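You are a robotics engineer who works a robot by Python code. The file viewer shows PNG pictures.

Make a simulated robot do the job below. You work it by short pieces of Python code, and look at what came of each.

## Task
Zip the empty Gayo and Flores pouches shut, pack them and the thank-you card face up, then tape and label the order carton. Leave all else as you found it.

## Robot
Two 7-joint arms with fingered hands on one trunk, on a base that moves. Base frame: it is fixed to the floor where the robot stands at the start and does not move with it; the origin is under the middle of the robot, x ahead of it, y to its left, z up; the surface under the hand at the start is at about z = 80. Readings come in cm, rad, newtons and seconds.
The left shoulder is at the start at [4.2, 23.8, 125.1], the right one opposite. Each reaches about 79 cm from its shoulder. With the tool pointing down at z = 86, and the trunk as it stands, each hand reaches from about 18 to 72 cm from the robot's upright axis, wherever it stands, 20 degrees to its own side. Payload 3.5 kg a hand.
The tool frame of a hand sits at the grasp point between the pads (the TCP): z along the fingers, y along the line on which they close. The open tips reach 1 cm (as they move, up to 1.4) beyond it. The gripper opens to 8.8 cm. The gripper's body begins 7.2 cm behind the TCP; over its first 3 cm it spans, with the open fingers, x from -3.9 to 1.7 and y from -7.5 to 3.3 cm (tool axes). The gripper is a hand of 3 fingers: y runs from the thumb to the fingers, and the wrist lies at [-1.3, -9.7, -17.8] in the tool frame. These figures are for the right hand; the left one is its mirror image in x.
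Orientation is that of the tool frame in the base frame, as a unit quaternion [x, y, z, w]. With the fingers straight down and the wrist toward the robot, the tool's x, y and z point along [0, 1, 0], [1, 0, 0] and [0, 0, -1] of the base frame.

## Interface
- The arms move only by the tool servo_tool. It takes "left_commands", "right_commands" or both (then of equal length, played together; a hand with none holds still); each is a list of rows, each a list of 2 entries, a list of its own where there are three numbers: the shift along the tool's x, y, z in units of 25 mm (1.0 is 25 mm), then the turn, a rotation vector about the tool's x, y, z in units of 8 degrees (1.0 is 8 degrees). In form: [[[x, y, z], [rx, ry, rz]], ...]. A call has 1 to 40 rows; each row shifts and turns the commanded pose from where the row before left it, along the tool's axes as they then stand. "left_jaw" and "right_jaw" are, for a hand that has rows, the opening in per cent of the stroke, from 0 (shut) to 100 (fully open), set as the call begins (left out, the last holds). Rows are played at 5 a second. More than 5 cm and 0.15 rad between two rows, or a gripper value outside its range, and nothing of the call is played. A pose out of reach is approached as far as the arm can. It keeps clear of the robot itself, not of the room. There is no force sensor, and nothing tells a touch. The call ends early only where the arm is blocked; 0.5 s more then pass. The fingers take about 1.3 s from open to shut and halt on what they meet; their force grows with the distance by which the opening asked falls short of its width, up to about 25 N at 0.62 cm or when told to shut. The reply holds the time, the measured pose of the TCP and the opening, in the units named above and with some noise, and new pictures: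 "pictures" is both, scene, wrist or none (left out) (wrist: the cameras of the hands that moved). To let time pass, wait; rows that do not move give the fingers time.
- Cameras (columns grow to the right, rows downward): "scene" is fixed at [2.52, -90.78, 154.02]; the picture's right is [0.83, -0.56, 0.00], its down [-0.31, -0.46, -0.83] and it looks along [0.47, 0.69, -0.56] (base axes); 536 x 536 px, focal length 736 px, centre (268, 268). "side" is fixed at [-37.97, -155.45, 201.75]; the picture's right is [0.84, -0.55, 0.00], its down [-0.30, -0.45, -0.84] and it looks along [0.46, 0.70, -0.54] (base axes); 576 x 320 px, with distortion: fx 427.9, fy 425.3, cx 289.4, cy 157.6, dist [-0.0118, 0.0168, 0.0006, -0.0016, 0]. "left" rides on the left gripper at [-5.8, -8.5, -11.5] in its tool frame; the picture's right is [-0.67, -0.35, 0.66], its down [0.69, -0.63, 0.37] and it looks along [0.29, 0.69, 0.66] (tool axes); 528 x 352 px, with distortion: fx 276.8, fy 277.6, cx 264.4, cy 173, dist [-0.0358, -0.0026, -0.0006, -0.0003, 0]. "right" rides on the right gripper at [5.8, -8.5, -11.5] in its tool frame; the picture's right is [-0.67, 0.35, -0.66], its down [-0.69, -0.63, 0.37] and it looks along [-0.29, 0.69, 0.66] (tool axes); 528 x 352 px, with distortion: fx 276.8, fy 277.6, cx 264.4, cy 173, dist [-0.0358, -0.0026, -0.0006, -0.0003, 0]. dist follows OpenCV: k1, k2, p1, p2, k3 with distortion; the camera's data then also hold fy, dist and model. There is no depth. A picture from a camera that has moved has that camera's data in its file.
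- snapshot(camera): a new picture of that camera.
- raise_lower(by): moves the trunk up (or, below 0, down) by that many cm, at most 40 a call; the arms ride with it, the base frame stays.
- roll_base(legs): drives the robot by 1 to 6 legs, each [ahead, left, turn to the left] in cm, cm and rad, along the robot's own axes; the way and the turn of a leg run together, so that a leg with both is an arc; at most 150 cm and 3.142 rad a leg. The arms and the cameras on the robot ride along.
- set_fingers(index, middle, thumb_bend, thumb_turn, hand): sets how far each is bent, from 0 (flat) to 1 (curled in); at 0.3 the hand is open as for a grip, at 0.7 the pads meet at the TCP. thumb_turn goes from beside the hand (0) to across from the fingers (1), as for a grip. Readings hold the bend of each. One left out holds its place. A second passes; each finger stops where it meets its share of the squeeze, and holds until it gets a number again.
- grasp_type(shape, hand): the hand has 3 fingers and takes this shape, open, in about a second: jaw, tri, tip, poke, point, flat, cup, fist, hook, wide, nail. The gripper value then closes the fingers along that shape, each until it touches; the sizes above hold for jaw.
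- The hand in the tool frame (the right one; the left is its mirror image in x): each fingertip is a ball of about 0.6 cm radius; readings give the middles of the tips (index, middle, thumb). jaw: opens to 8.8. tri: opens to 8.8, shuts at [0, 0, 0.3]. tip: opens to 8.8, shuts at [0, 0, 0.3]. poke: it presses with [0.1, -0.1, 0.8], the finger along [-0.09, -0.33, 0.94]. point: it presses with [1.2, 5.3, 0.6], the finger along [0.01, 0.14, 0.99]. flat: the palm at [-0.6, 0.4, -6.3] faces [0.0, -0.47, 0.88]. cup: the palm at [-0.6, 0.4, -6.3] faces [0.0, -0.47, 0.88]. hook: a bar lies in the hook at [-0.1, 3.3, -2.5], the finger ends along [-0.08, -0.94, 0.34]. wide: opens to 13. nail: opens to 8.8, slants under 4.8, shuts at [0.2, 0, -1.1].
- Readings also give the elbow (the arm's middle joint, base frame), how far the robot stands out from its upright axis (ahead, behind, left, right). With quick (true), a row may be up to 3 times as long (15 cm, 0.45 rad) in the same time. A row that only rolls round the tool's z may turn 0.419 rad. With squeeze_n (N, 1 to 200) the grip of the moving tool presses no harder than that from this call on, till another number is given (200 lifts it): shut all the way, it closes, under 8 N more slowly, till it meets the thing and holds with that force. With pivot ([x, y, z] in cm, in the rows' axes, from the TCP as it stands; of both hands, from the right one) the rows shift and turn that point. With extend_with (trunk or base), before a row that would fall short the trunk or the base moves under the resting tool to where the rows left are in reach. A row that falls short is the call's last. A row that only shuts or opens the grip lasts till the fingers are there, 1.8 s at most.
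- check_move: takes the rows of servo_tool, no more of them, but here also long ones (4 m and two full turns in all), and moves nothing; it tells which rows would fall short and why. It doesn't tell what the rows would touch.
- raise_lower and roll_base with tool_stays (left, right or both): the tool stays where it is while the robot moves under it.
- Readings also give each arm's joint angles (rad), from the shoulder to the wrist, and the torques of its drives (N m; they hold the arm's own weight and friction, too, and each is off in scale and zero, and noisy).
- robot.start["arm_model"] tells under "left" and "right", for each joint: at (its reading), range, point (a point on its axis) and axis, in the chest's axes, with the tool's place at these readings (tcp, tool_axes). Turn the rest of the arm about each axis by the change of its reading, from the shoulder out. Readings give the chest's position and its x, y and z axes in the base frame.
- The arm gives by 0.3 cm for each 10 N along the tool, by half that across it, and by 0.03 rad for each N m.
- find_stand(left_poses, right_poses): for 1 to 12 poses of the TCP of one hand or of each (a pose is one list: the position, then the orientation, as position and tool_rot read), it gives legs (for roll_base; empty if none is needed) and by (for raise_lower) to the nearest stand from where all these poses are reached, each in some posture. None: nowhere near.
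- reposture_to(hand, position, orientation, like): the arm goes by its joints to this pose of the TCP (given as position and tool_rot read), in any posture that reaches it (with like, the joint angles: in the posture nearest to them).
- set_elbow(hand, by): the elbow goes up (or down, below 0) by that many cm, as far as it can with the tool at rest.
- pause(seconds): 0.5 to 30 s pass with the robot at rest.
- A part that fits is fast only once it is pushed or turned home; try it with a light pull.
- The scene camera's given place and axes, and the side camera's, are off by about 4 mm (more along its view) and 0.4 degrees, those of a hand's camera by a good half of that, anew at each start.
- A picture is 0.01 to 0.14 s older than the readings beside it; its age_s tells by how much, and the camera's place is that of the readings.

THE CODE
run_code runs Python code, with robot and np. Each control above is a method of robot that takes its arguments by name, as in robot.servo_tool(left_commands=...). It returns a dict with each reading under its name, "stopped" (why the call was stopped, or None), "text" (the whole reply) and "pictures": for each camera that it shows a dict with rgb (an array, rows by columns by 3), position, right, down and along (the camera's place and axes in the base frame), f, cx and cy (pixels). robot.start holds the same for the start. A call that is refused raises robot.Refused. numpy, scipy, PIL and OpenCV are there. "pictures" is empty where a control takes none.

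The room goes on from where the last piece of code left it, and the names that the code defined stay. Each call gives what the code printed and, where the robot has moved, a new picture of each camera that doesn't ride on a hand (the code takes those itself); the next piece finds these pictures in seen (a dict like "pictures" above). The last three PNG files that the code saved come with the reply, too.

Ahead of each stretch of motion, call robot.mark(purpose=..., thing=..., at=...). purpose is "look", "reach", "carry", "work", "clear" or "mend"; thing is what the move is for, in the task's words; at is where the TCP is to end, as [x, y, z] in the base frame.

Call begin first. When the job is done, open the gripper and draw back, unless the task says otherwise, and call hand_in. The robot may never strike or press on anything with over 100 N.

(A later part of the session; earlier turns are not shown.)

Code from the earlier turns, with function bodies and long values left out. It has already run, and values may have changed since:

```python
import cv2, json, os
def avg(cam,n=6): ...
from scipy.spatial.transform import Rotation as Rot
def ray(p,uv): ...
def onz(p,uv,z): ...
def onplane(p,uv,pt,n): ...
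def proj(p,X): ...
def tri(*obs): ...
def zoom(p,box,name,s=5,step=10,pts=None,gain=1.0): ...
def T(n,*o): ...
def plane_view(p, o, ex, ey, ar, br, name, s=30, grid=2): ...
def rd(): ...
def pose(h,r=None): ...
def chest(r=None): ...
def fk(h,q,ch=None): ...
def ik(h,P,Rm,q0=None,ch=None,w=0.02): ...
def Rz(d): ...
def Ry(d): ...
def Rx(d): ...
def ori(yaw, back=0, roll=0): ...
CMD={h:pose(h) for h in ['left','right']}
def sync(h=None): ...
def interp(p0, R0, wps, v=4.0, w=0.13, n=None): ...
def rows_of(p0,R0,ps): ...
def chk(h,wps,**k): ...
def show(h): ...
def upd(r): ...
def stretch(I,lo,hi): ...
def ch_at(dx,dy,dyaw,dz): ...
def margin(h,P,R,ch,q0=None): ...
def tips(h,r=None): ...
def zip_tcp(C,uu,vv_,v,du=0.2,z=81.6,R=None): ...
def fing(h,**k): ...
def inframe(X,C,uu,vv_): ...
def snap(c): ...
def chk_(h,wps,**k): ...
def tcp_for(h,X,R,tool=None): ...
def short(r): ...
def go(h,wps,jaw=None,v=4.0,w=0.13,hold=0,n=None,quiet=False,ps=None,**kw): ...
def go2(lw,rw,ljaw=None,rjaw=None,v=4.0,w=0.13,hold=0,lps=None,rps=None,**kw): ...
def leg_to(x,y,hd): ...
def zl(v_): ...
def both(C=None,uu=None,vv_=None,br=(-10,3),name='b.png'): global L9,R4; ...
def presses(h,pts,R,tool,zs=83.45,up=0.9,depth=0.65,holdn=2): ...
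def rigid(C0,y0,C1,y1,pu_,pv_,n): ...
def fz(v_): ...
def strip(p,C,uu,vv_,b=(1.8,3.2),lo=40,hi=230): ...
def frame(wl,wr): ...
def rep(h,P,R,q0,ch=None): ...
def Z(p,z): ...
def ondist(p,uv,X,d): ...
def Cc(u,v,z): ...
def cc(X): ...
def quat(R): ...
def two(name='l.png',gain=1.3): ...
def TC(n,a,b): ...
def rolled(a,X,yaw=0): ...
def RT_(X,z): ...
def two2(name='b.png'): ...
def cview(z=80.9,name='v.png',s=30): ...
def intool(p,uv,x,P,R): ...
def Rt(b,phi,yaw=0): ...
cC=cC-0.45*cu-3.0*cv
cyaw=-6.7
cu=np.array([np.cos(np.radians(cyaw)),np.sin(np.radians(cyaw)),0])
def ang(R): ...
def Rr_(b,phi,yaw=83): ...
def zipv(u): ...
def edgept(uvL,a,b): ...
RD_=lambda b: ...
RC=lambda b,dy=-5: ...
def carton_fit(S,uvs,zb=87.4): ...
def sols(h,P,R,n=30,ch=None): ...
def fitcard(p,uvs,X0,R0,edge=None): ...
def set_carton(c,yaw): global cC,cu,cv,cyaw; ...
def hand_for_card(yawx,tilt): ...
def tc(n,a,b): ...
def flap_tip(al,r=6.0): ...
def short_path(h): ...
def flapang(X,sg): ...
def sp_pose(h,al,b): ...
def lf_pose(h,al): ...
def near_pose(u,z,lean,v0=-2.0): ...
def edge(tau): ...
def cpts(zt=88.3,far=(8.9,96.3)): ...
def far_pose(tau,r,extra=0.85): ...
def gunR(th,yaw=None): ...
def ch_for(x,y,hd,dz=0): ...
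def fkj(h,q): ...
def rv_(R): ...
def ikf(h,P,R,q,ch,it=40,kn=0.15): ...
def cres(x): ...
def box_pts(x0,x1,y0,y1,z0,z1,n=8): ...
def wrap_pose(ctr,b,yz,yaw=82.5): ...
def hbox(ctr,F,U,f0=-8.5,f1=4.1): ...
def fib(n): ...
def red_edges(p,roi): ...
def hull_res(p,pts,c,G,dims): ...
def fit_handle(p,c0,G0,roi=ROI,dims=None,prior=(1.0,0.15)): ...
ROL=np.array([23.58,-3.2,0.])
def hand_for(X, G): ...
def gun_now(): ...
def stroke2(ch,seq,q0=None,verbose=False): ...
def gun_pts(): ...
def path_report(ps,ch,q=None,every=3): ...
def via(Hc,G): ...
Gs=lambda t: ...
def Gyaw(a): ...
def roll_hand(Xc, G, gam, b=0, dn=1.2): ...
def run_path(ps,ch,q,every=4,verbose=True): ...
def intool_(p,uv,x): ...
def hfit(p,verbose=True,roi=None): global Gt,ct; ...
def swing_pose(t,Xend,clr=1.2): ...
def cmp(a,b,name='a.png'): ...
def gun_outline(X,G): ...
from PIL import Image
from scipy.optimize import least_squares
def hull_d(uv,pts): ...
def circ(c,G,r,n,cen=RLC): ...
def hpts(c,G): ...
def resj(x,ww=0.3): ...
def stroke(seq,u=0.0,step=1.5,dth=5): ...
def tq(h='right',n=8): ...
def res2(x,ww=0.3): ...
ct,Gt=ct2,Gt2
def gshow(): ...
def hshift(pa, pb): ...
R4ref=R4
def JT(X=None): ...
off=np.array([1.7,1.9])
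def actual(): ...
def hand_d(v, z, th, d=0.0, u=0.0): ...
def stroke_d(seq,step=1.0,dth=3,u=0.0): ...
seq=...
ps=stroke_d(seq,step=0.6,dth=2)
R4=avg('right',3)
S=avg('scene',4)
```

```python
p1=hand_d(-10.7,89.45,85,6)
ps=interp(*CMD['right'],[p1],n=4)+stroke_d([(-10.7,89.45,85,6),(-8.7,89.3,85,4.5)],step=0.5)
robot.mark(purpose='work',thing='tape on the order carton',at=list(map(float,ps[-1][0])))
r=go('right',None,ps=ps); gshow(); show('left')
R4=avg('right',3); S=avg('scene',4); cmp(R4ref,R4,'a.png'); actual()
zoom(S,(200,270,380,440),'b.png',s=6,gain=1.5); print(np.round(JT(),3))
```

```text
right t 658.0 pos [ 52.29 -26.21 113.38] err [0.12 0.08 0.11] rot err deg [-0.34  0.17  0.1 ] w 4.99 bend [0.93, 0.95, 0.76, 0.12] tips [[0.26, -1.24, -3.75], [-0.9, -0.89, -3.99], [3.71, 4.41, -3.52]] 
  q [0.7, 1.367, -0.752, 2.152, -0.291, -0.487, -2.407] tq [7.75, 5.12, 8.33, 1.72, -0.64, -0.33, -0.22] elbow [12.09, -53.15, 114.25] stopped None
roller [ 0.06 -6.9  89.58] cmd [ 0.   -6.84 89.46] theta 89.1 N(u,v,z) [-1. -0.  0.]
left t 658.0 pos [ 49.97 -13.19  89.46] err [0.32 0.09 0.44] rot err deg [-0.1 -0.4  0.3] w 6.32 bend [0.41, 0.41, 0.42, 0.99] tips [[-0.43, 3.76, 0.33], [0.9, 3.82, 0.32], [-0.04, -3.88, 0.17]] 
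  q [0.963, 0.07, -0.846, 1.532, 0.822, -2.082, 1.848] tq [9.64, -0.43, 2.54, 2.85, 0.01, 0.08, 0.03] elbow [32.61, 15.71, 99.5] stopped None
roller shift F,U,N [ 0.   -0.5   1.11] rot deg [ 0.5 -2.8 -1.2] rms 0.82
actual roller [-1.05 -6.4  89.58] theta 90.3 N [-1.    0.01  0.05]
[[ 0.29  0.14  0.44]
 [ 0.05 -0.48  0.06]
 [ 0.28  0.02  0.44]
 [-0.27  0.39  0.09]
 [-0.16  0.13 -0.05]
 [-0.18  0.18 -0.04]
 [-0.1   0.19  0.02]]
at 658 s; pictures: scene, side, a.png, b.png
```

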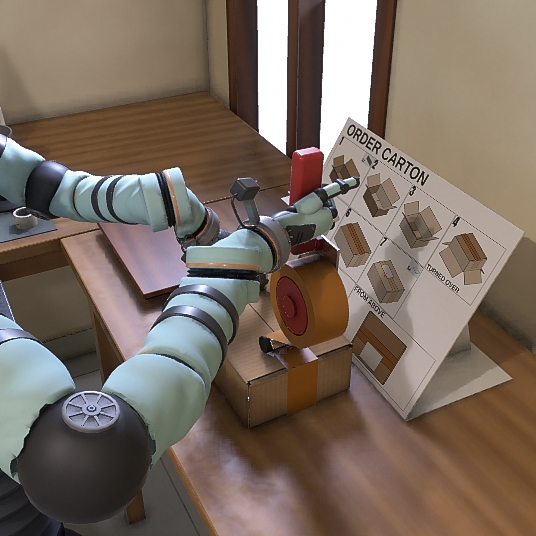

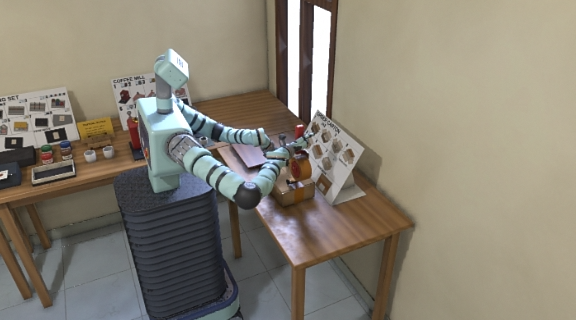

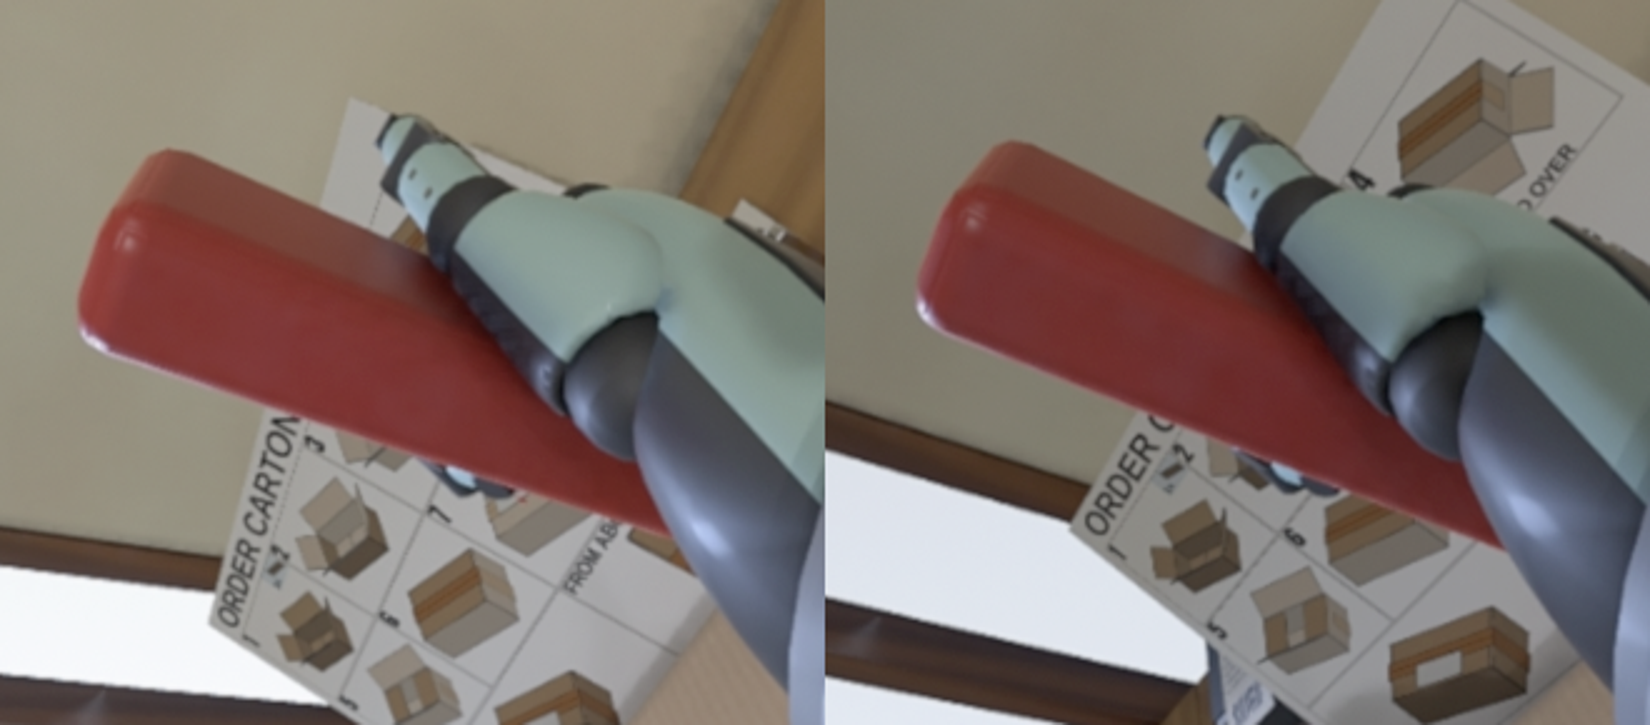

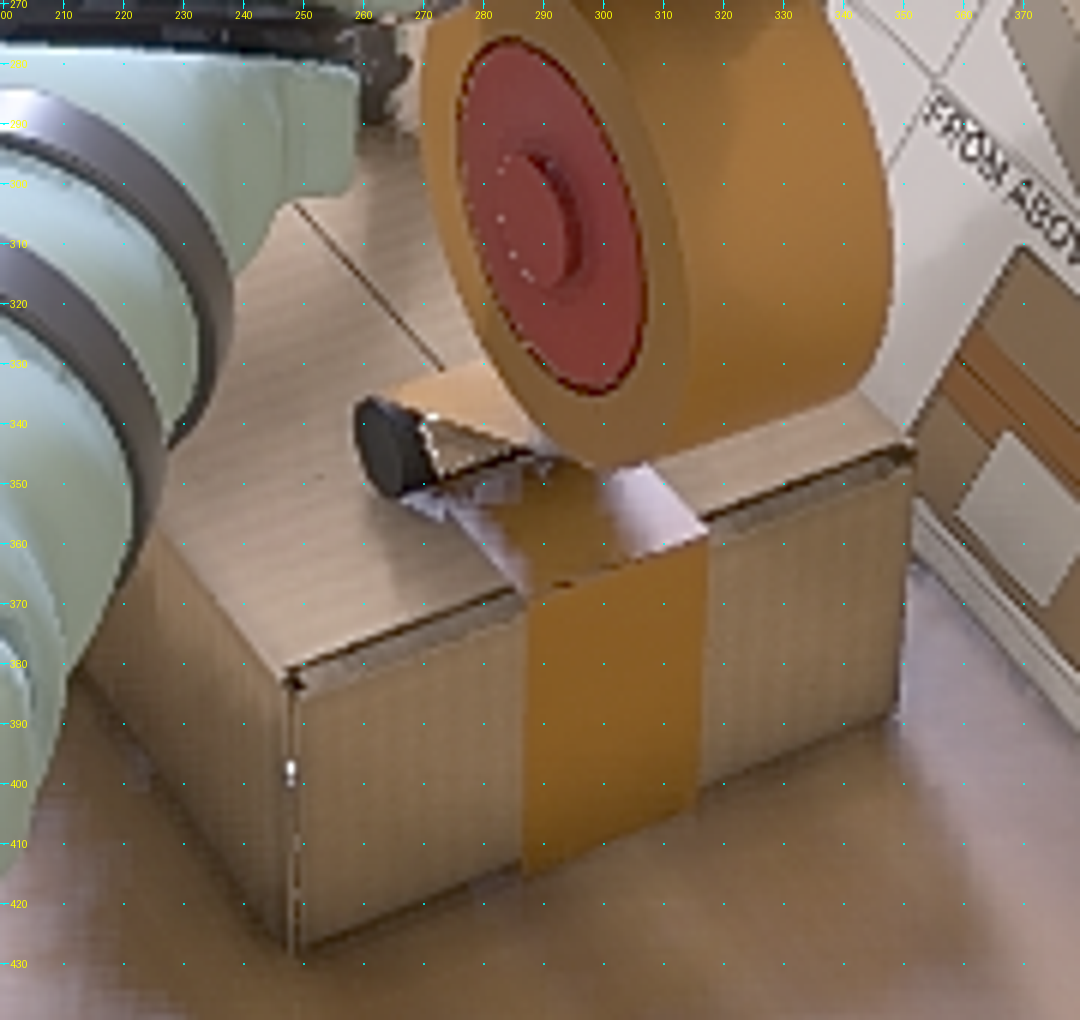

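```python
S=avg('scene',8)
P1=onz(S,np.array([248,428.3])-off,80); P2=onz(S,np.array([349,389.7])-off,80); print(cc(P1),cc(P2))
for nm,px,z in (('tape near edge',(287,368.5),88.55),('tape far edge',(317.3,357.5),88.55),('near2',(274,355.5),88.55),('near3',(266,352.5),88.55),('far2',(306.5,346.5),88.55),('seam',(273.5,331),88.55),('seam',(249,303.5),88.55),('roller end',(263.3,344),89.75)):
    print(nm,np.round(cc(onz(S,np.array(px)-off,z)),2))
zoom(S,(250,320,330,380),'a.png',s=14,gain=1.3)
L9=avg('left',3); Image.fromarray(L9['rgb'].astype(np.uint8)).resize((1056,704)).save('b.png')
```

```text
[ -8.27 -10.31  80.  ] [  8.08 -10.67  80.  ]
tape near edge [ -2.43 -10.63  88.55]
tape far edge [  2.28 -10.69  88.55]
near2 [-2.65 -7.49 88.55]
near3 [-3.3  -6.41 88.55]
far2 [ 2.21 -8.   88.55]
seam [-0.11 -2.81 88.55]
seam [-0.11  4.68 88.55]
roller end [-3.44 -5.91 89.75]
at 658 s; pictures: a.png, b.png
```

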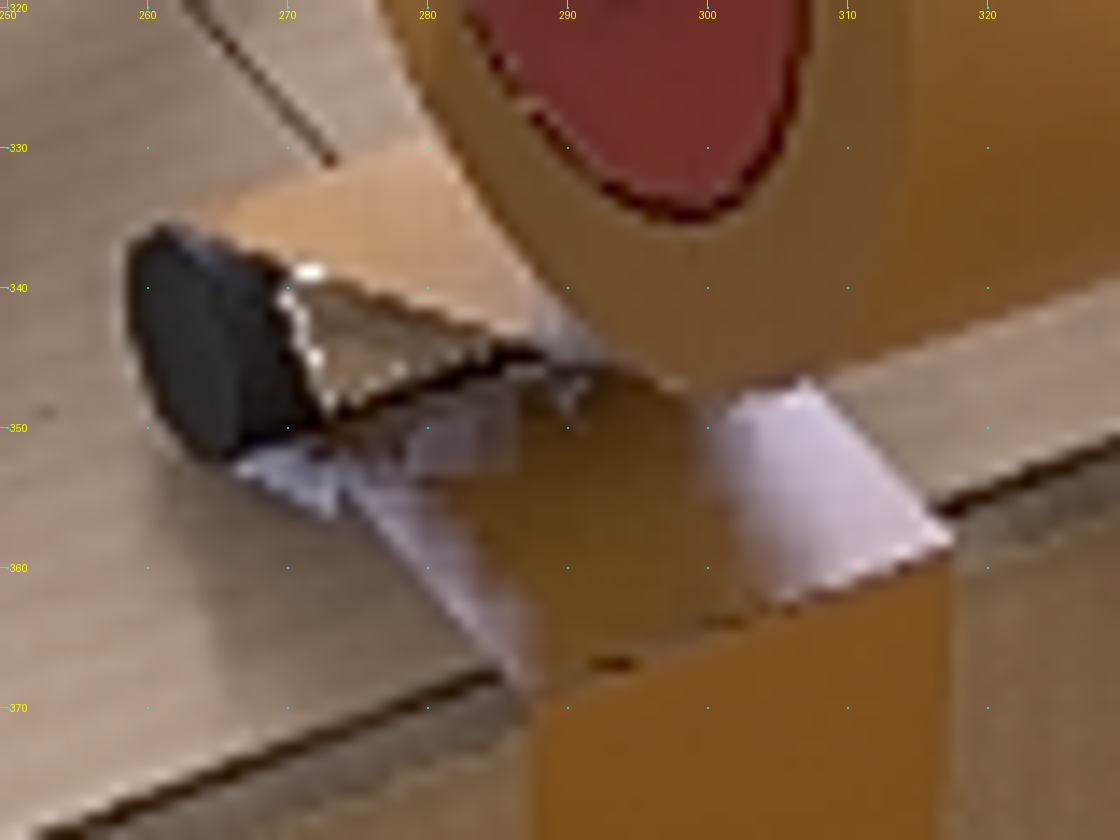

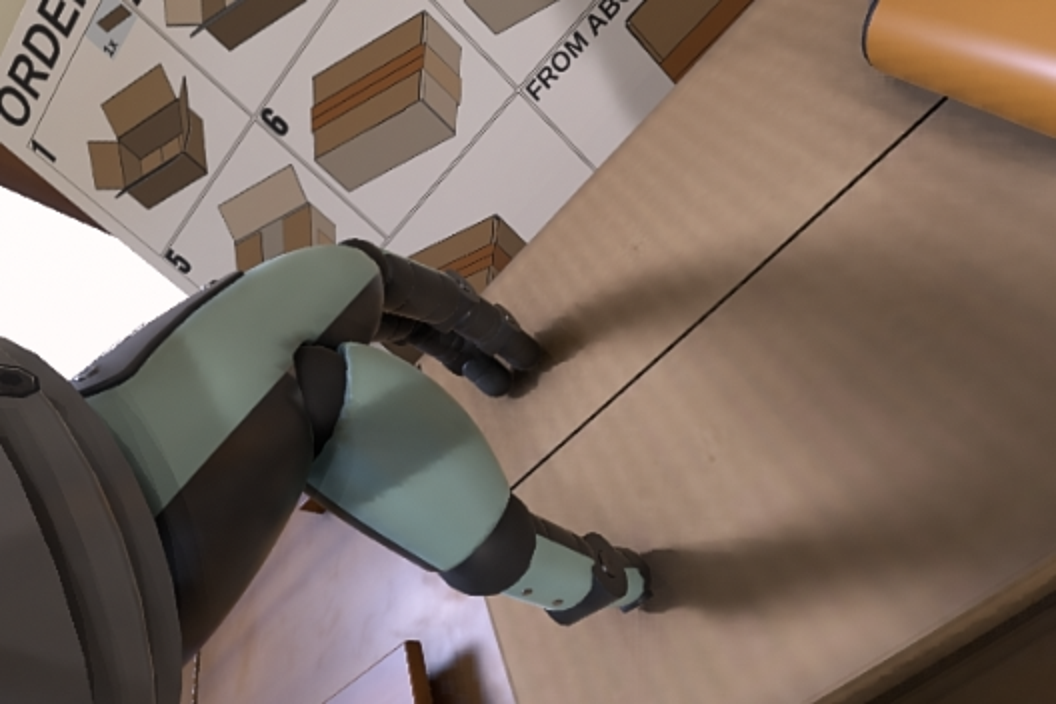

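```python
c_new=Cc(-0.1,0.75,0); set_carton(c_new[:2],cyaw-0.4); print(cC,cyaw)
dc,dG=hshift(R4ref,R4); rv=Rot.from_matrix(dG).as_rotvec()*[0,0.8,0]
ct=ct+Gt@dc*0.5; Gt=Gt@Rot.from_rotvec(rv).as_matrix(); 
R4ref0=R4ref; R4ref=R4; Pref,Rref=pose('right'); gshow()
print({k:rd()[k] for k in rd() if 'stand' in k or 'out' in k})
RS=[(-3,89.25,82,-0.5),(1,89.25,70,1),(5,89.3,56,3.3),(10.3,89.35,42,5),(12.8,88,36,0),(12.8,81.8,36,-4),(12.8,81.8,50,-4),(13.5,82,62,-4)]
rw=[hand_d(*s_) for s_ in RS]
for v_,yaw_,bk in ((2,-5,35),(2,-20,40),(6,-5,40),(-2,-10,40),(2,10,40)):
    Rl=ori(yaw_,bk); Pl=Cc(-5.5,v_,89.3)-Rl@np.array([0,-0.7,0.3])
    lw=[(CMD['left'][0]+[-1,0,1.5],CMD['left'][1]),(Pl+[0,0,1],Rl),(Pl,Rl)]
    L_=lw+[lw[-1]]*len(rw); R_=[CMD['right']]*3+rw
    t=robot.check_move(left_commands=rows_of(*CMD['left'],L_),right_commands=rows_of(*CMD['right'],R_))['text']
    q,e,m,pts=ikf('left',Pl,Rl,np.array(rd()['left_joint angles']),chest())
    print(v_,yaw_,bk,'m %.2f'%m,'el',np.round(pts[3]),'wr',np.round(pts[5]),[l for l in t.split('\n') if 'fingertips' not in l])
```

```text
[ 49.57 -19.94   0.  ] -5.800000000000001
roller shift F,U,N [ 0.   -0.5   1.11] rot deg [ 0.5 -2.8 -1.2] rms 0.82
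roller [-0.7  -7.65 89.55] cmd [-0.77 -7.59 89.43] theta 89.1 N(u,v,z) [-1.   -0.01  0.04]
{"right joints allow a turn about the tool's z of": [0.698, -3.665], 'stands out': [57.3, 26.5, 30.3, 58.4]}
2 -5 35 m 0.39 el [ 36.  10. 108.] wr [ 47. -16. 109.] ['right hand would fall short: row 5, 6, 7, 8, 9, 10, 11 (row 5: the arm would meet the other arm; short by 8.8 cm and 0.175 rad; the last pose is in reach with the trunk moved by -10.0 cm; with extend_with the robot looks for a place from which the rows are in reach)']
2 -20 40 m 0.31 el [ 35.   7. 110.] wr [ 49. -18. 109.] ['right hand would fall short: row 4, 5, 6, 7, 8, 9, 10, 11 (row 4: the arm would meet the other arm; short by 1.2 cm and 0.017 rad; the last pose is in reach with the trunk moved by -10.0 cm; with extend_with the robot looks for a place from which the rows are in reach)']
6 -5 40 m 0.50 el [ 37.  13. 107.] wr [ 50. -13. 109.] ['right hand would fall short: row 5, 6, 7, 8, 9, 10, 11 (row 5: the arm would meet the other arm; short by 5.2 cm and 0.105 rad; the last pose is in reach with the trunk moved by -10.0 cm; with extend_with the robot looks for a place from which the rows are in reach)']
-2 -10 40 m 0.15 el [ 32.   2. 112.] wr [ 49. -21. 109.] ['right hand would fall short: row 4, 5, 6, 7, 8, 9, 10, 11 (row 4: the arm would meet the other arm; short by 4.2 cm and 0.07 rad; the last pose is in reach with the trunk moved by -10.0 cm; with extend_with the robot looks for a place from which the rows are in reach)']
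2 10 40 m 0.39 el [ 36.  10. 107.] wr [ 49. -15. 109.] ['right hand would fall short: row 5, 6, 7, 8, 9, 10, 11 (row 5: the arm would meet the other arm; short by 7.7 cm and 0.157 rad; the last pose is in reach with the trunk moved by -10.0 cm; with extend_with the robot looks for a place from which the rows are in reach)']
at 658 s; pictures: scene, side
```

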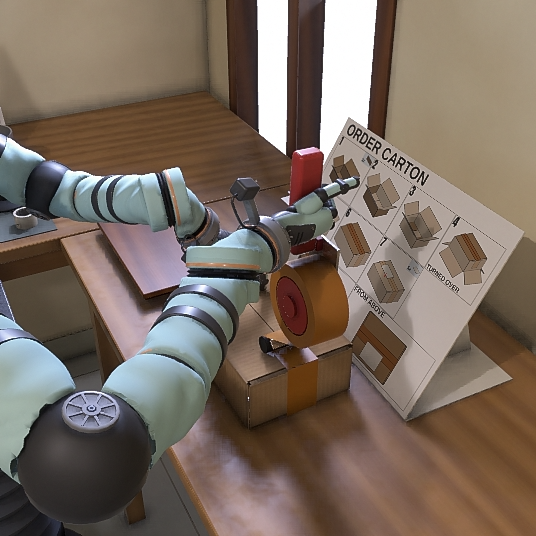

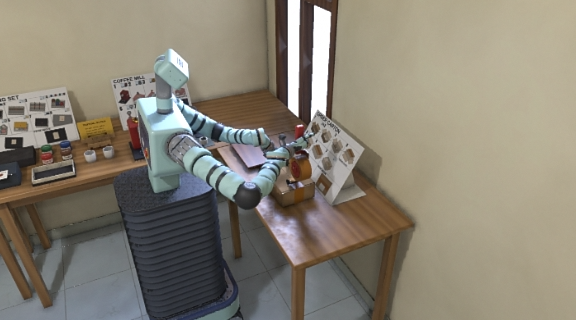

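```python
def chk2(L_,R_):
    t=robot.check_move(left_commands=rows_of(*CMD['left'],L_),right_commands=rows_of(*CMD['right'],R_))['text']
    return [l[:170] for l in t.split('\n') if 'fingertips' not in l]
for v_,yaw_,bk in ((2,-5,-35),(2,-20,-40),(6,-5,-40),(-2,-10,-40),(2,10,-40),(2,-10,-50),(-3,-25,-45),(5,15,-45)):
    Rl=ori(yaw_,bk); Pl=Cc(-5.5,v_,89.3)-Rl@np.array([0,-0.7,0.3])
    lw=[(CMD['left'][0]+[-1,0,1.5],CMD['left'][1]),(Pl+[0,0,1],Rl),(Pl,Rl)]
    L_=lw+[lw[-1]]*len(rw); R_=[CMD['right']]*3+rw
    q,e,m,pts=ikf('left',Pl,Rl,np.array(rd()['left_joint angles']),chest())
    print(v_,yaw_,bk,'m %.2f'%m,'el',np.round(pts[3]),'wr',np.round(pts[5]),chk2(L_,R_))
```

```text
2 -5 -35 m 0.39 el [29. 14. 96.] wr [ 27. -15.  99.] ['every row is in reach']
2 -20 -40 m 0.56 el [31. 19. 97.] wr [ 27. -10.  97.] ['every row is in reach']
6 -5 -40 m 0.50 el [28. 18. 95.] wr [ 26. -11.  97.] ['every row is in reach']
-2 -10 -40 m 0.32 el [29. 12. 98.] wr [ 26. -17.  97.] ['right hand would fall short: row 9, 10 (row 9: the arm would meet the other arm; short by 3.5 cm and 0.035 rad; the last pose is in reach with the trunk moved by -10.0 cm']
2 10 -40 m 0.19 el [25.  9. 96.] wr [ 26. -19.  97.] ['every row is in reach']
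2 -10 -50 m 0.44 el [28. 16. 95.] wr [ 25. -13.  94.] ['every row is in reach']
-3 -25 -45 m 0.46 el [31. 15. 98.] wr [ 27. -13.  96.] ['right hand would fall short: row 9 (row 9: the arm would meet the other arm; short by 2.4 cm and 0.035 rad; the last pose is in reach with the trunk moved by -10.0 cm; wi']
5 15 -45 m 0.20 el [23. 10. 94.] wr [ 26. -18.  96.] ['every row is in reach']
at 658 s; pictures: scene, side
```

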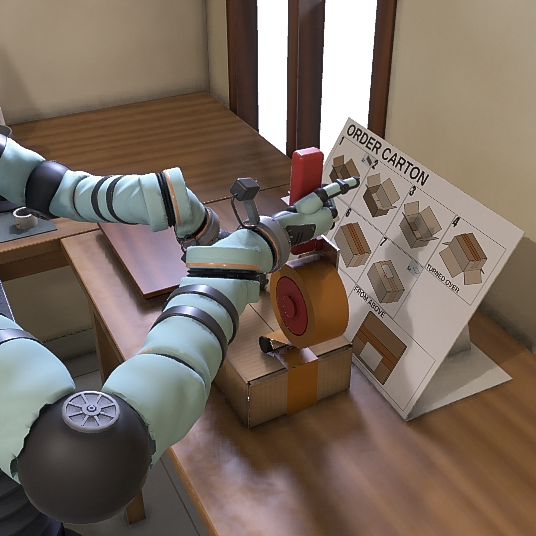

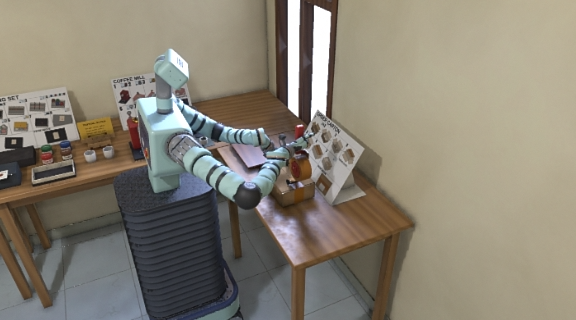

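```python
Rl=ori(-10,-42); Pl=Cc(-5.4,2.5,89.15)-Rl@np.array([0,-0.7,0.3])
lw=[(CMD['left'][0]+[-0.3,0,1.9],CMD['left'][1]),(Pl+[0,0,1.4],Rl),(Pl+[0,0,-0.55],Rl,0.7)]
print(chk_('left',lw))
robot.mark(purpose='reach',thing='order carton',at=list(map(float,Pl)))
r=go('left',lw,jaw=0,v=2.0,w=0.11); gshow(); print(np.round(cc(tips('left')),2))
R4=avg('right',3); S=avg('scene',4); actual(); L9=avg('left',3); Image.fromarray(L9['rgb'].astype(np.uint8)).resize((1056,704)).save('a.png')
zoom(S,(170,270,380,440),'b.png',s=5,gain=1.5)
```

```text
every row is in reach
left t 661.1 pos [ 44.96 -16.84  89.61] err [0.19 0.13 0.32] rot err deg [-0.19  0.08  0.1 ] w 0.02 bend [0.72, 0.72, 0.76, 1.0] tips [[-0.48, -0.34, 0.2], [1.19, 0.1, 0.14], [0.27, 0.16, 0.01]] 
  q [0.92, 0.082, -1.381, 1.642, 0.075, -2.011, 2.217] tq [8.91, -1.37, 3.92, 3.98, -0.63, -0.21, 0.09] elbow [30.99, 16.05, 97.58] stopped None
roller [-0.61 -7.49 89.51] cmd [-0.77 -7.59 89.43] theta 89.6 N(u,v,z) [-1.   -0.    0.04]
[[-5.05  2.15 89.24]
 [-4.65  3.8  89.57]
 [-4.76  2.88 89.71]]
roller shift F,U,N [0.02 0.2  0.04] rot deg [-0.2 -0.1  0.4] rms 0.77
actual roller [-0.65 -7.69 89.5 ] theta 89.2 N [-1.   -0.01  0.04]
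at 661 s; pictures: scene, side, a.png, b.png
```

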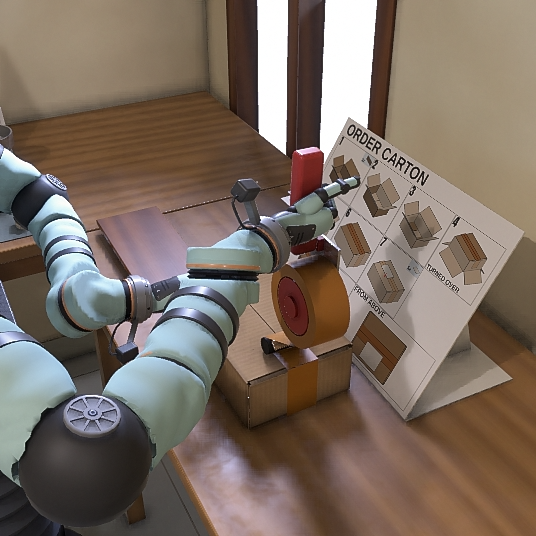

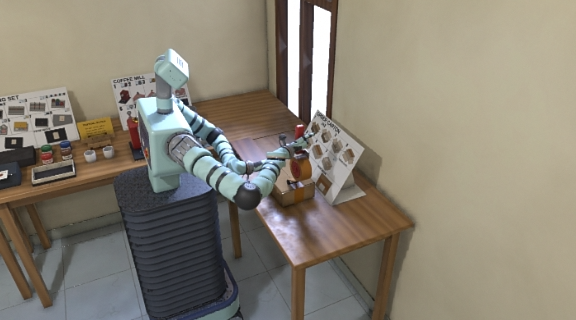

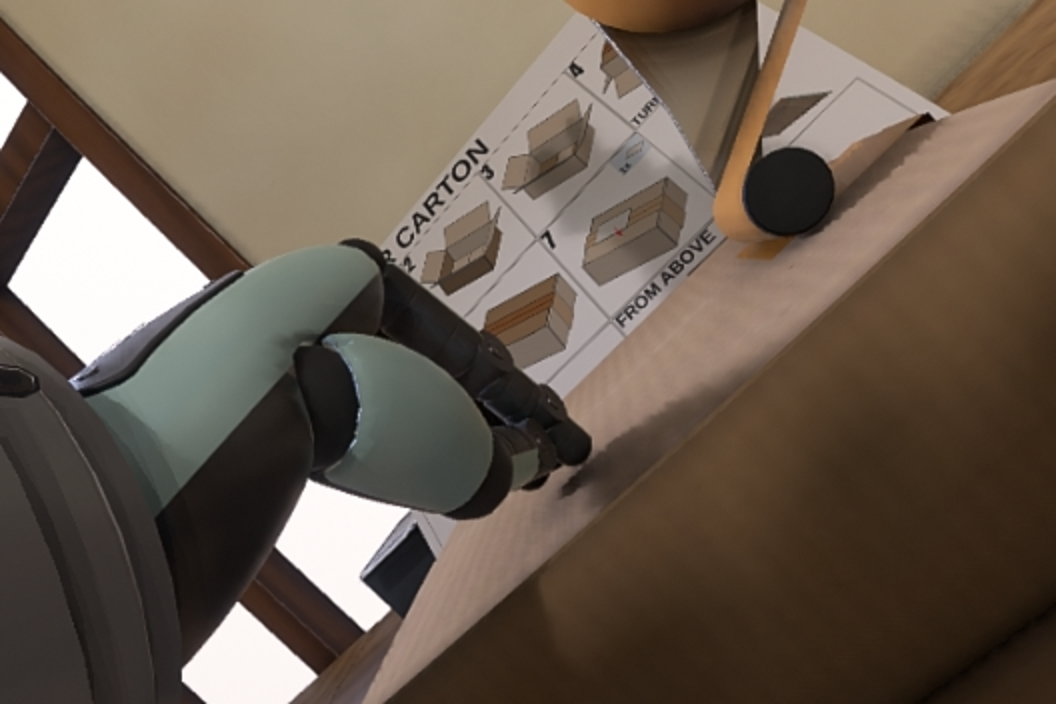

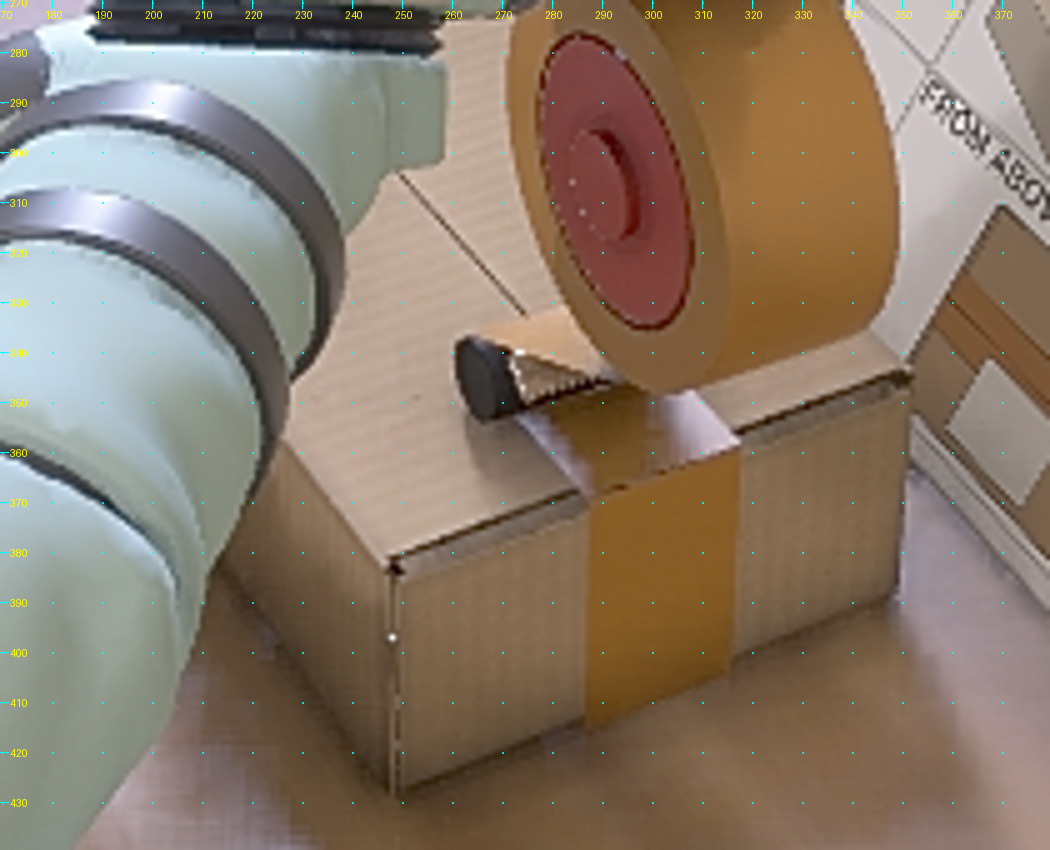

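```python
L9=avg('left',8)
X,G=gun_now(); c=X-G@ROL
pts=np.vstack([circ(c,G,1.25,2.7,cen=ROL)[::15],[Cc(u,v,88.55) for u in (-8.2,-3.3,0,8.2) for v in np.arange(-11,0,1.0)]])
zoom(L9,(340,30,480,150),'a.png',s=9,gain=1.5,pts=pts)
zoom(L9,(200,170,340,290),'b.png',s=8,gain=1.9,pts=np.vstack([tips('left'),[Cc(u,v,88.55) for u in (-8.2,-5) for v in np.arange(-1,8,1.0)]]))
```

```text
at 661 s; pictures: a.png, b.png
```

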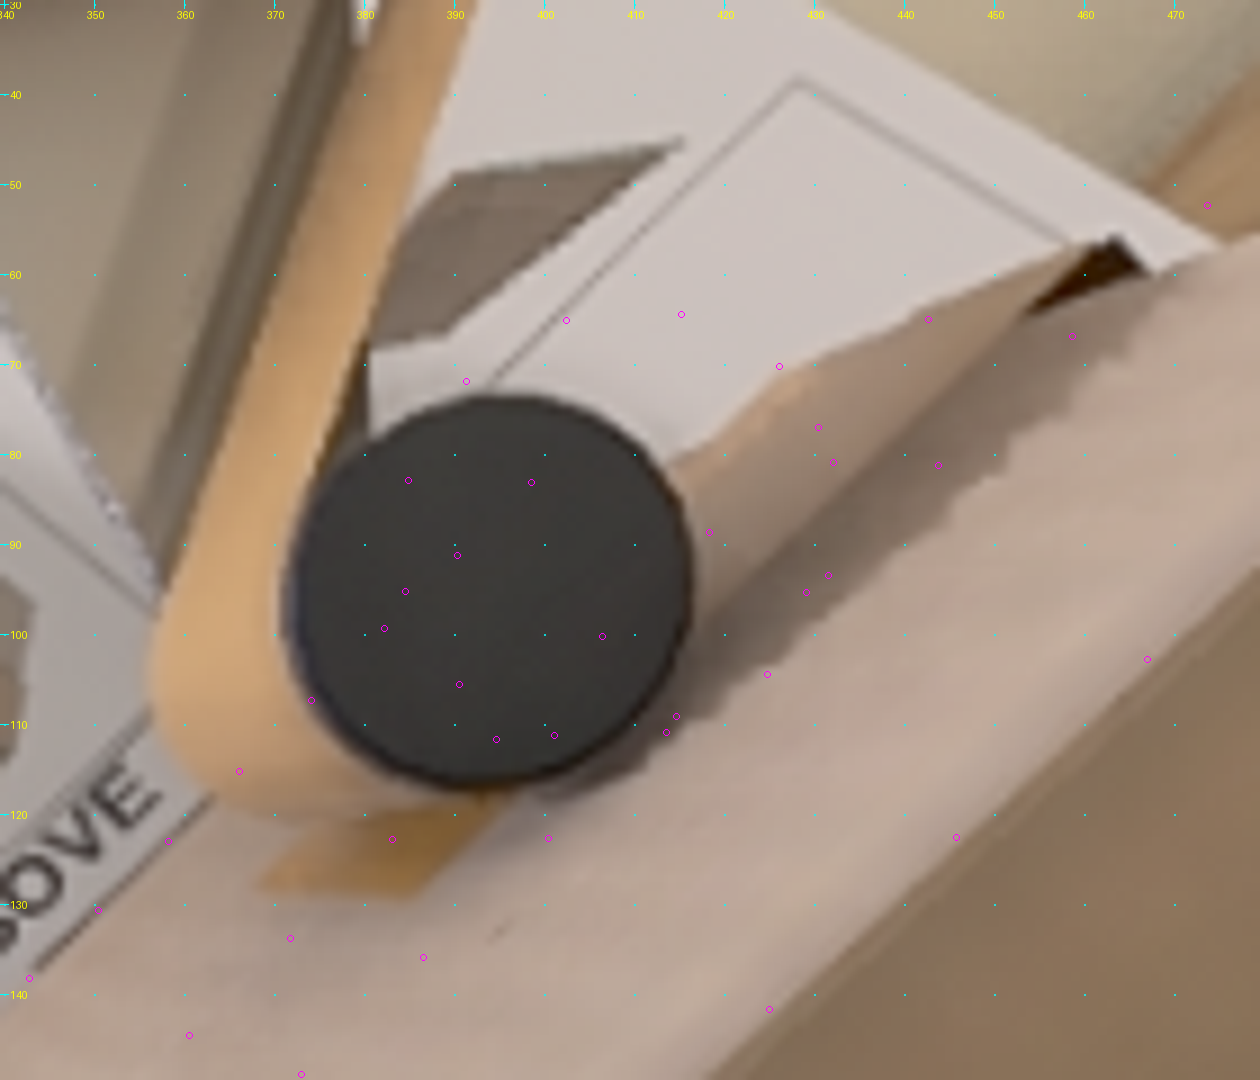

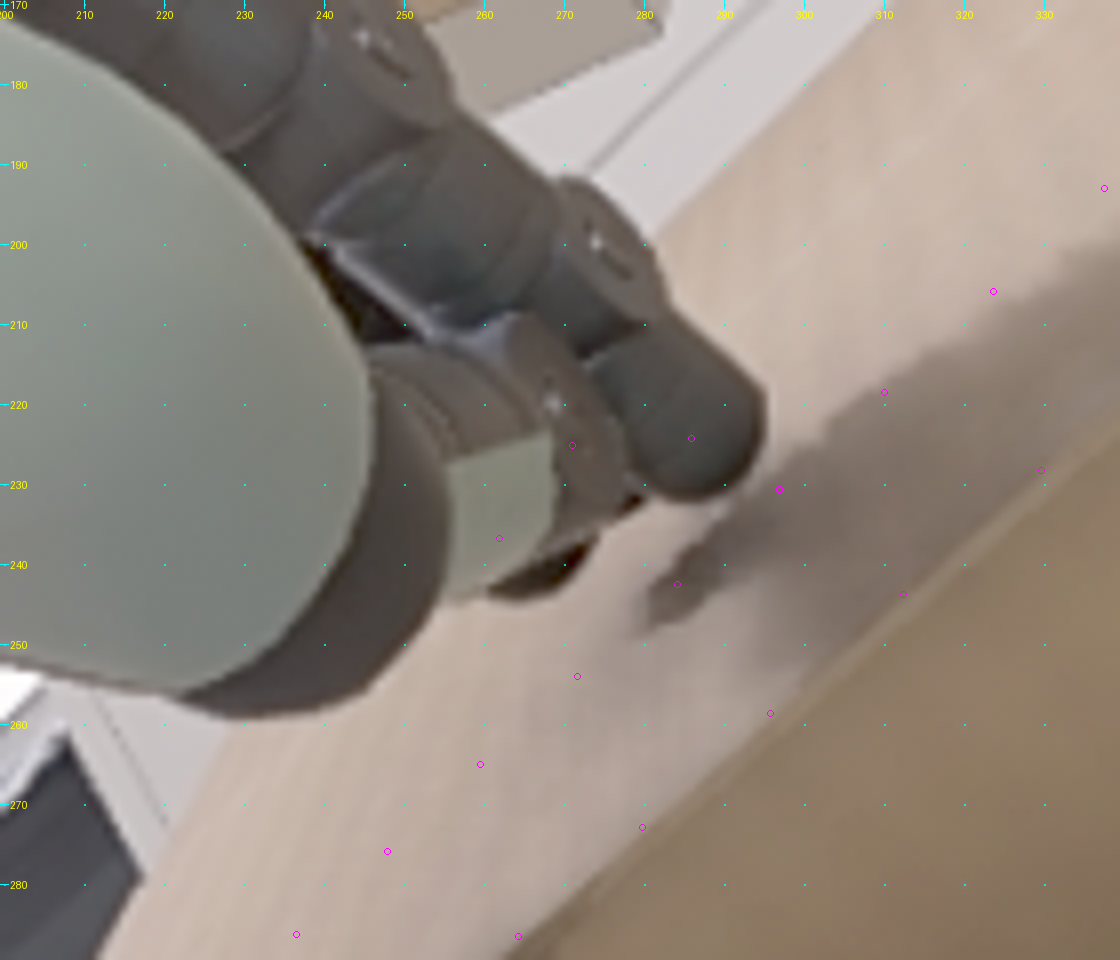

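```python
def roller_fit(p,seed=None,r=None,u0=None,name=None):
    X,G=gun_now(); Xe=X+G[:,2]*2.7
    uv=proj(p,Xe)[0] if seed is None else np.array(seed,float)
    im=cv2.GaussianBlur(p['rgb'].astype(np.float32),(0,0),0.6); g=im.mean(2); sat=im.max(2)-im.min(2)
    m=((g<55)&(sat<18)).astype(np.uint8); m=cv2.morphologyEx(m,cv2.MORPH_OPEN,np.ones((7,7),np.uint8))
    n,lab,st,ce=cv2.connectedComponentsWithStats(m); k=1+np.argmin([np.linalg.norm(ce[i]-uv)+(1e3 if st[i,4]<150 else 0) for i in range(1,n)])
    cs,_=cv2.findContours((lab==k).astype(np.uint8),cv2.RETR_EXTERNAL,cv2.CHAIN_APPROX_NONE); pts=cs[0][:,0].astype(float)
    u_=cc(Xe)[0] if u0 is None else u0
    Q=np.array([cc(onplane(p,q,Cc(u_,0,0),cu)) for q in pts[::3]])[:,1:]
    s=least_squares(lambda x:np.linalg.norm(Q-x[:2],axis=1)-x[2],[*Q.mean(0),1.2],loss='soft_l1',f_scale=0.05)
    print('roller end at u %.2f: v %.2f z %.2f r %.2f rms %.2f'%(u_,*s.x,np.sqrt(np.mean(s.fun**2)))); return s.x
for u_ in (-3.0,-3.35,-3.7): roller_fit(L9,u0=u_)
for nm,px in (('patch front near',(386,129)),('patch front far',(368,128))):
    print(nm,np.round(cc(onz(L9,px,88.55)),2),np.round(cc(onz(L9,px,88.4)),2))
print('blade',np.round(cc(onplane(L9,(415.5,45),Cc(-3.1,0,0),cu)),2),np.round(cc(onplane(L9,(390,49),Cc(-3.1,0,0),cu)),2))
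print('loose near edge',[np.round(cc(onplane(L9,px,Cc(-2.45,0,0),cu)),2) for px in ((418,98),(435,82),(453,64.5),(463,56),(467,60))])
```

```text
roller end at u -3.00: v -6.81 z 89.78 r 1.18 rms 0.06
roller end at u -3.35: v -6.71 z 89.84 r 1.16 rms 0.06
roller end at u -3.70: v -6.62 z 89.90 r 1.13 rms 0.06
patch front near [-1.95 -5.49 88.55] [-1.27 -5.61 88.4 ]
patch front far [ 2.56 -5.47 88.55] [ 3.41 -5.59 88.4 ]
blade [-3.1  -9.33 90.95] [-3.1  -8.3  91.77]
loose near edge [array([-2.45, -7.79, 88.67]), array([-2.45, -9.01, 88.66]), array([ -2.45, -10.29,  88.66]), array([ -2.45, -10.95,  88.61]), array([ -2.45, -10.96,  88.3 ])]
at 661 s; pictures: none, as the robot has not moved
```

```python
ROL=np.array([23.3,-3.75,0]); gshow()
def stroke_u(seq,step=1.0,dth=3):
    ps=[]
    for a,b in zip(seq[:-1],seq[1:]):
        a=np.array(a,float); b=np.array(b,float)
        n=int(np.ceil(max(np.linalg.norm(b[:2]-a[:2])/step,abs(b[2]-a[2])/dth,abs(b[3]-a[3])/1.5,1)))
        ps+=[hand_d(*(a+(b-a)*k/n)) for k in range(1,n+1)]
    return ps
seq=[(-7.0,89.7,89,0,-0.7),(-6.6,89.3,88.5,0,-0.6),(-1.5,89.3,78,0.5,0.0)]
ps=stroke_u(seq,step=0.7,dth=2)
robot.mark(purpose='work',thing='tape on the order carton',at=list(map(float,ps[-1][0])))
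lp=[(CMD['left'][0]+[0,0,-0.45],CMD['left'][1])]
r=go2(None,None,lps=lp,rps=ps); gshow(); print(np.round(cc(tips('left')),2))
R4=avg('right',3); S=avg('scene',4); actual(); L9=avg('left',5)
zoom(L9,(240,20,500,270),'a.png',s=4,gain=1.5,step=20)
zoom(S,(200,270,380,440),'b.png',s=5,gain=1.5)
```

```text
roller [-0.6  -6.94 89.79] cmd [-0.76 -7.04 89.7 ] theta 89.6 N(u,v,z) [-1.   -0.    0.04]
left t 663.4 pos [ 44.88 -16.76  89.2 ] err [0.11 0.21 0.36] rot err deg [-0.12 -0.01  0.13] w 0.02 bend [0.71, 0.71, 0.71, 1.0] tips [[-0.59, -0.23, 0.24], [1.02, 0.21, 0.34], [0.13, 0.01, 0.04]] 
  q [0.915, 0.082, -1.388, 1.635, 0.066, -2.004, 2.22] tq [8.25, -1.75, 3.13, 3.07, -0.11, 0.14, 0.04] elbow [30.52, 16.1, 97.36] stopped None
right t 663.4 pos [ 52.98 -16.21 112.68] err [-0.06 -0.11  0.3 ] rot err deg [-0.92  0.05 -0.06] w 4.97 bend [0.93, 0.95, 0.76, 0.12] tips [[0.26, -1.24, -3.75], [-0.91, -0.82, -4.19], [3.8, 4.28, -3.62]] 
  q [1.019, 1.166, -1.04, 2.211, 0.026, -0.869, -2.714] tq [6.94, 3.17, 5.6, 1.79, 0.03, 0.05, 0.22] elbow [19.87, -49.95, 113.76] stopped None
roller [-0.03 -1.77 89.68] cmd [ 0.   -1.29 89.29] theta 77.6 N(u,v,z) [-1.  0. -0.]
[[-5.04  2.11 88.87]
 [-4.53  3.68 89.09]
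 [-4.95  2.82 89.18]]
roller shift F,U,N [-0.13  0.73 -0.98] rot deg [-6.   3.9  1.6] rms 12.27
actual roller [ 0.95 -2.46 89.96] theta 76.2 N [-0.99 -0.12 -0.04]
at 663 s; pictures: scene, side, a.png, b.png
```

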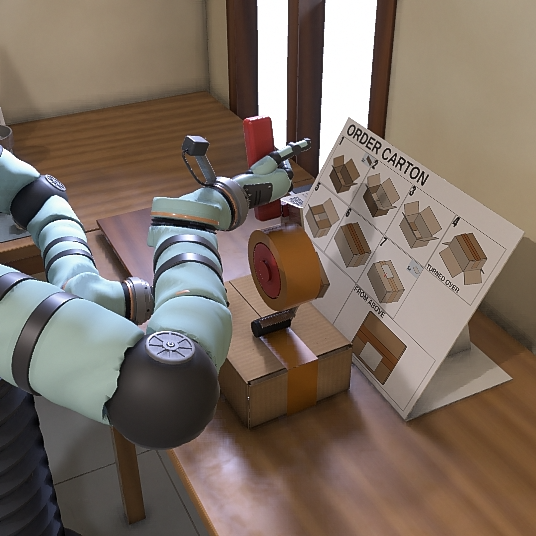

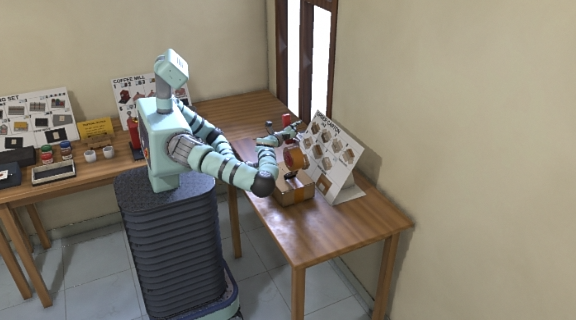

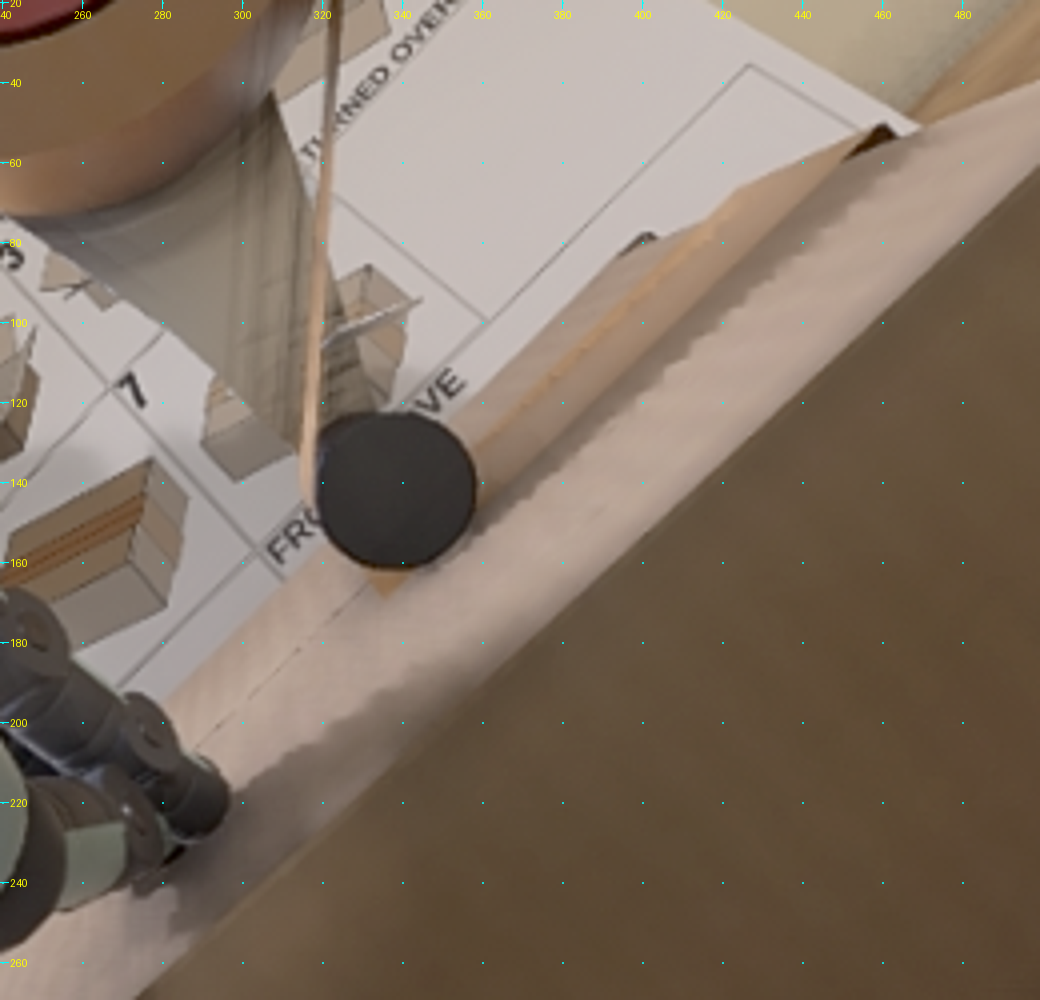

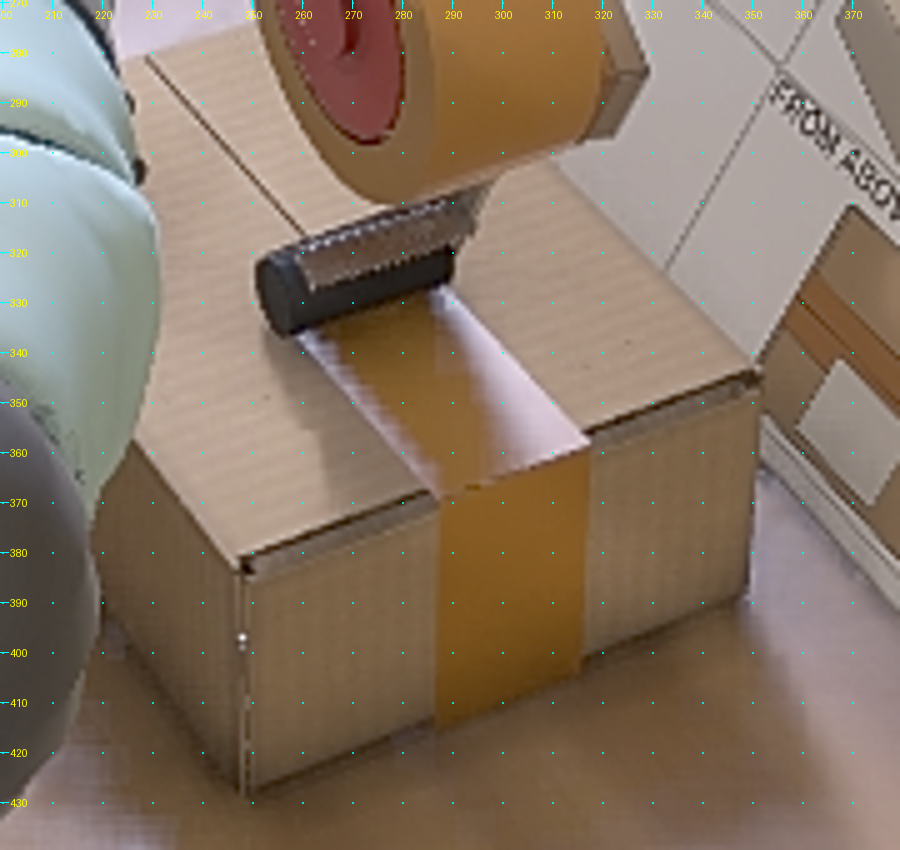

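```python
seq=[(-1.5,89.3,78,0.5,0.0),(1.5,89.35,69,2.3,0),(5,89.4,57,4.3,0),(9.8,89.45,44,5.8,0)]
ps=stroke_u(seq,step=0.7,dth=2)
print(len(ps),robot.check_move(right_commands=rows_of(*CMD['right'],ps))['text'].split('\n')[0])
robot.mark(purpose='work',thing='tape on the order carton',at=list(map(float,ps[-1][0])))
r=go('right',None,ps=ps); gshow(); show('left')
R4=avg('right',3); S=avg('scene',4); actual(); L9=avg('left',5); cmp(R4ref,R4,'c.png')
zoom(L9,(100,20,500,350),'a.png',s=3,gain=1.5,step=20)
zoom(S,(170,200,380,440),'b.png',s=4,gain=1.5)
```

```text
18 every row is in reach
right t 667.6 pos [ 55.54   7.33 105.95] err [0.13 0.06 0.2 ] rot err deg [-1.21  0.25  0.17] w 5.04 bend [0.93, 0.95, 0.76, 0.13] tips [[0.34, -1.2, -3.67], [-0.99, -0.79, -4.21], [3.8, 4.28, -3.62]] 
  q [1.716, 0.436, -1.641, 1.806, 0.557, -1.445, -2.695] tq [10.74, 1.86, 7.67, -0.04, -0.36, 0.06, 0.49] elbow [34.66, -27.72, 121.24] stopped None
roller [ 0.13 11.47 88.67] cmd [ 0.   11.78 88.12] theta 48.6 N(u,v,z) [-1. -0.  0.]
left t 667.6 pos [ 44.89 -16.71  89.18] err [0.12 0.26 0.34] rot err deg [-0.27  0.01  0.07] w 0.02 bend [0.71, 0.71, 0.71, 1.0] tips [[-0.59, -0.23, 0.24], [1.02, 0.21, 0.34], [0.26, 0.06, 0.0]] 
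  q [0.929, 0.084, -1.395, 1.641, 0.086, -2.019, 2.236] tq [7.57, -0.96, 3.11, 3.23, 0.03, 0.14, 0.05] elbow [31.04, 16.03, 97.25] stopped None
roller shift F,U,N [ -7.78 -12.15  -5.24] rot deg [  6.8  17.4 -33.3] rms 21.18
actual roller [ 5.33 25.75 86.46] theta 82.0 N [-0.95 -0.02 -0.31]
at 668 s; pictures: scene, side, c.png, a.png, b.png
```

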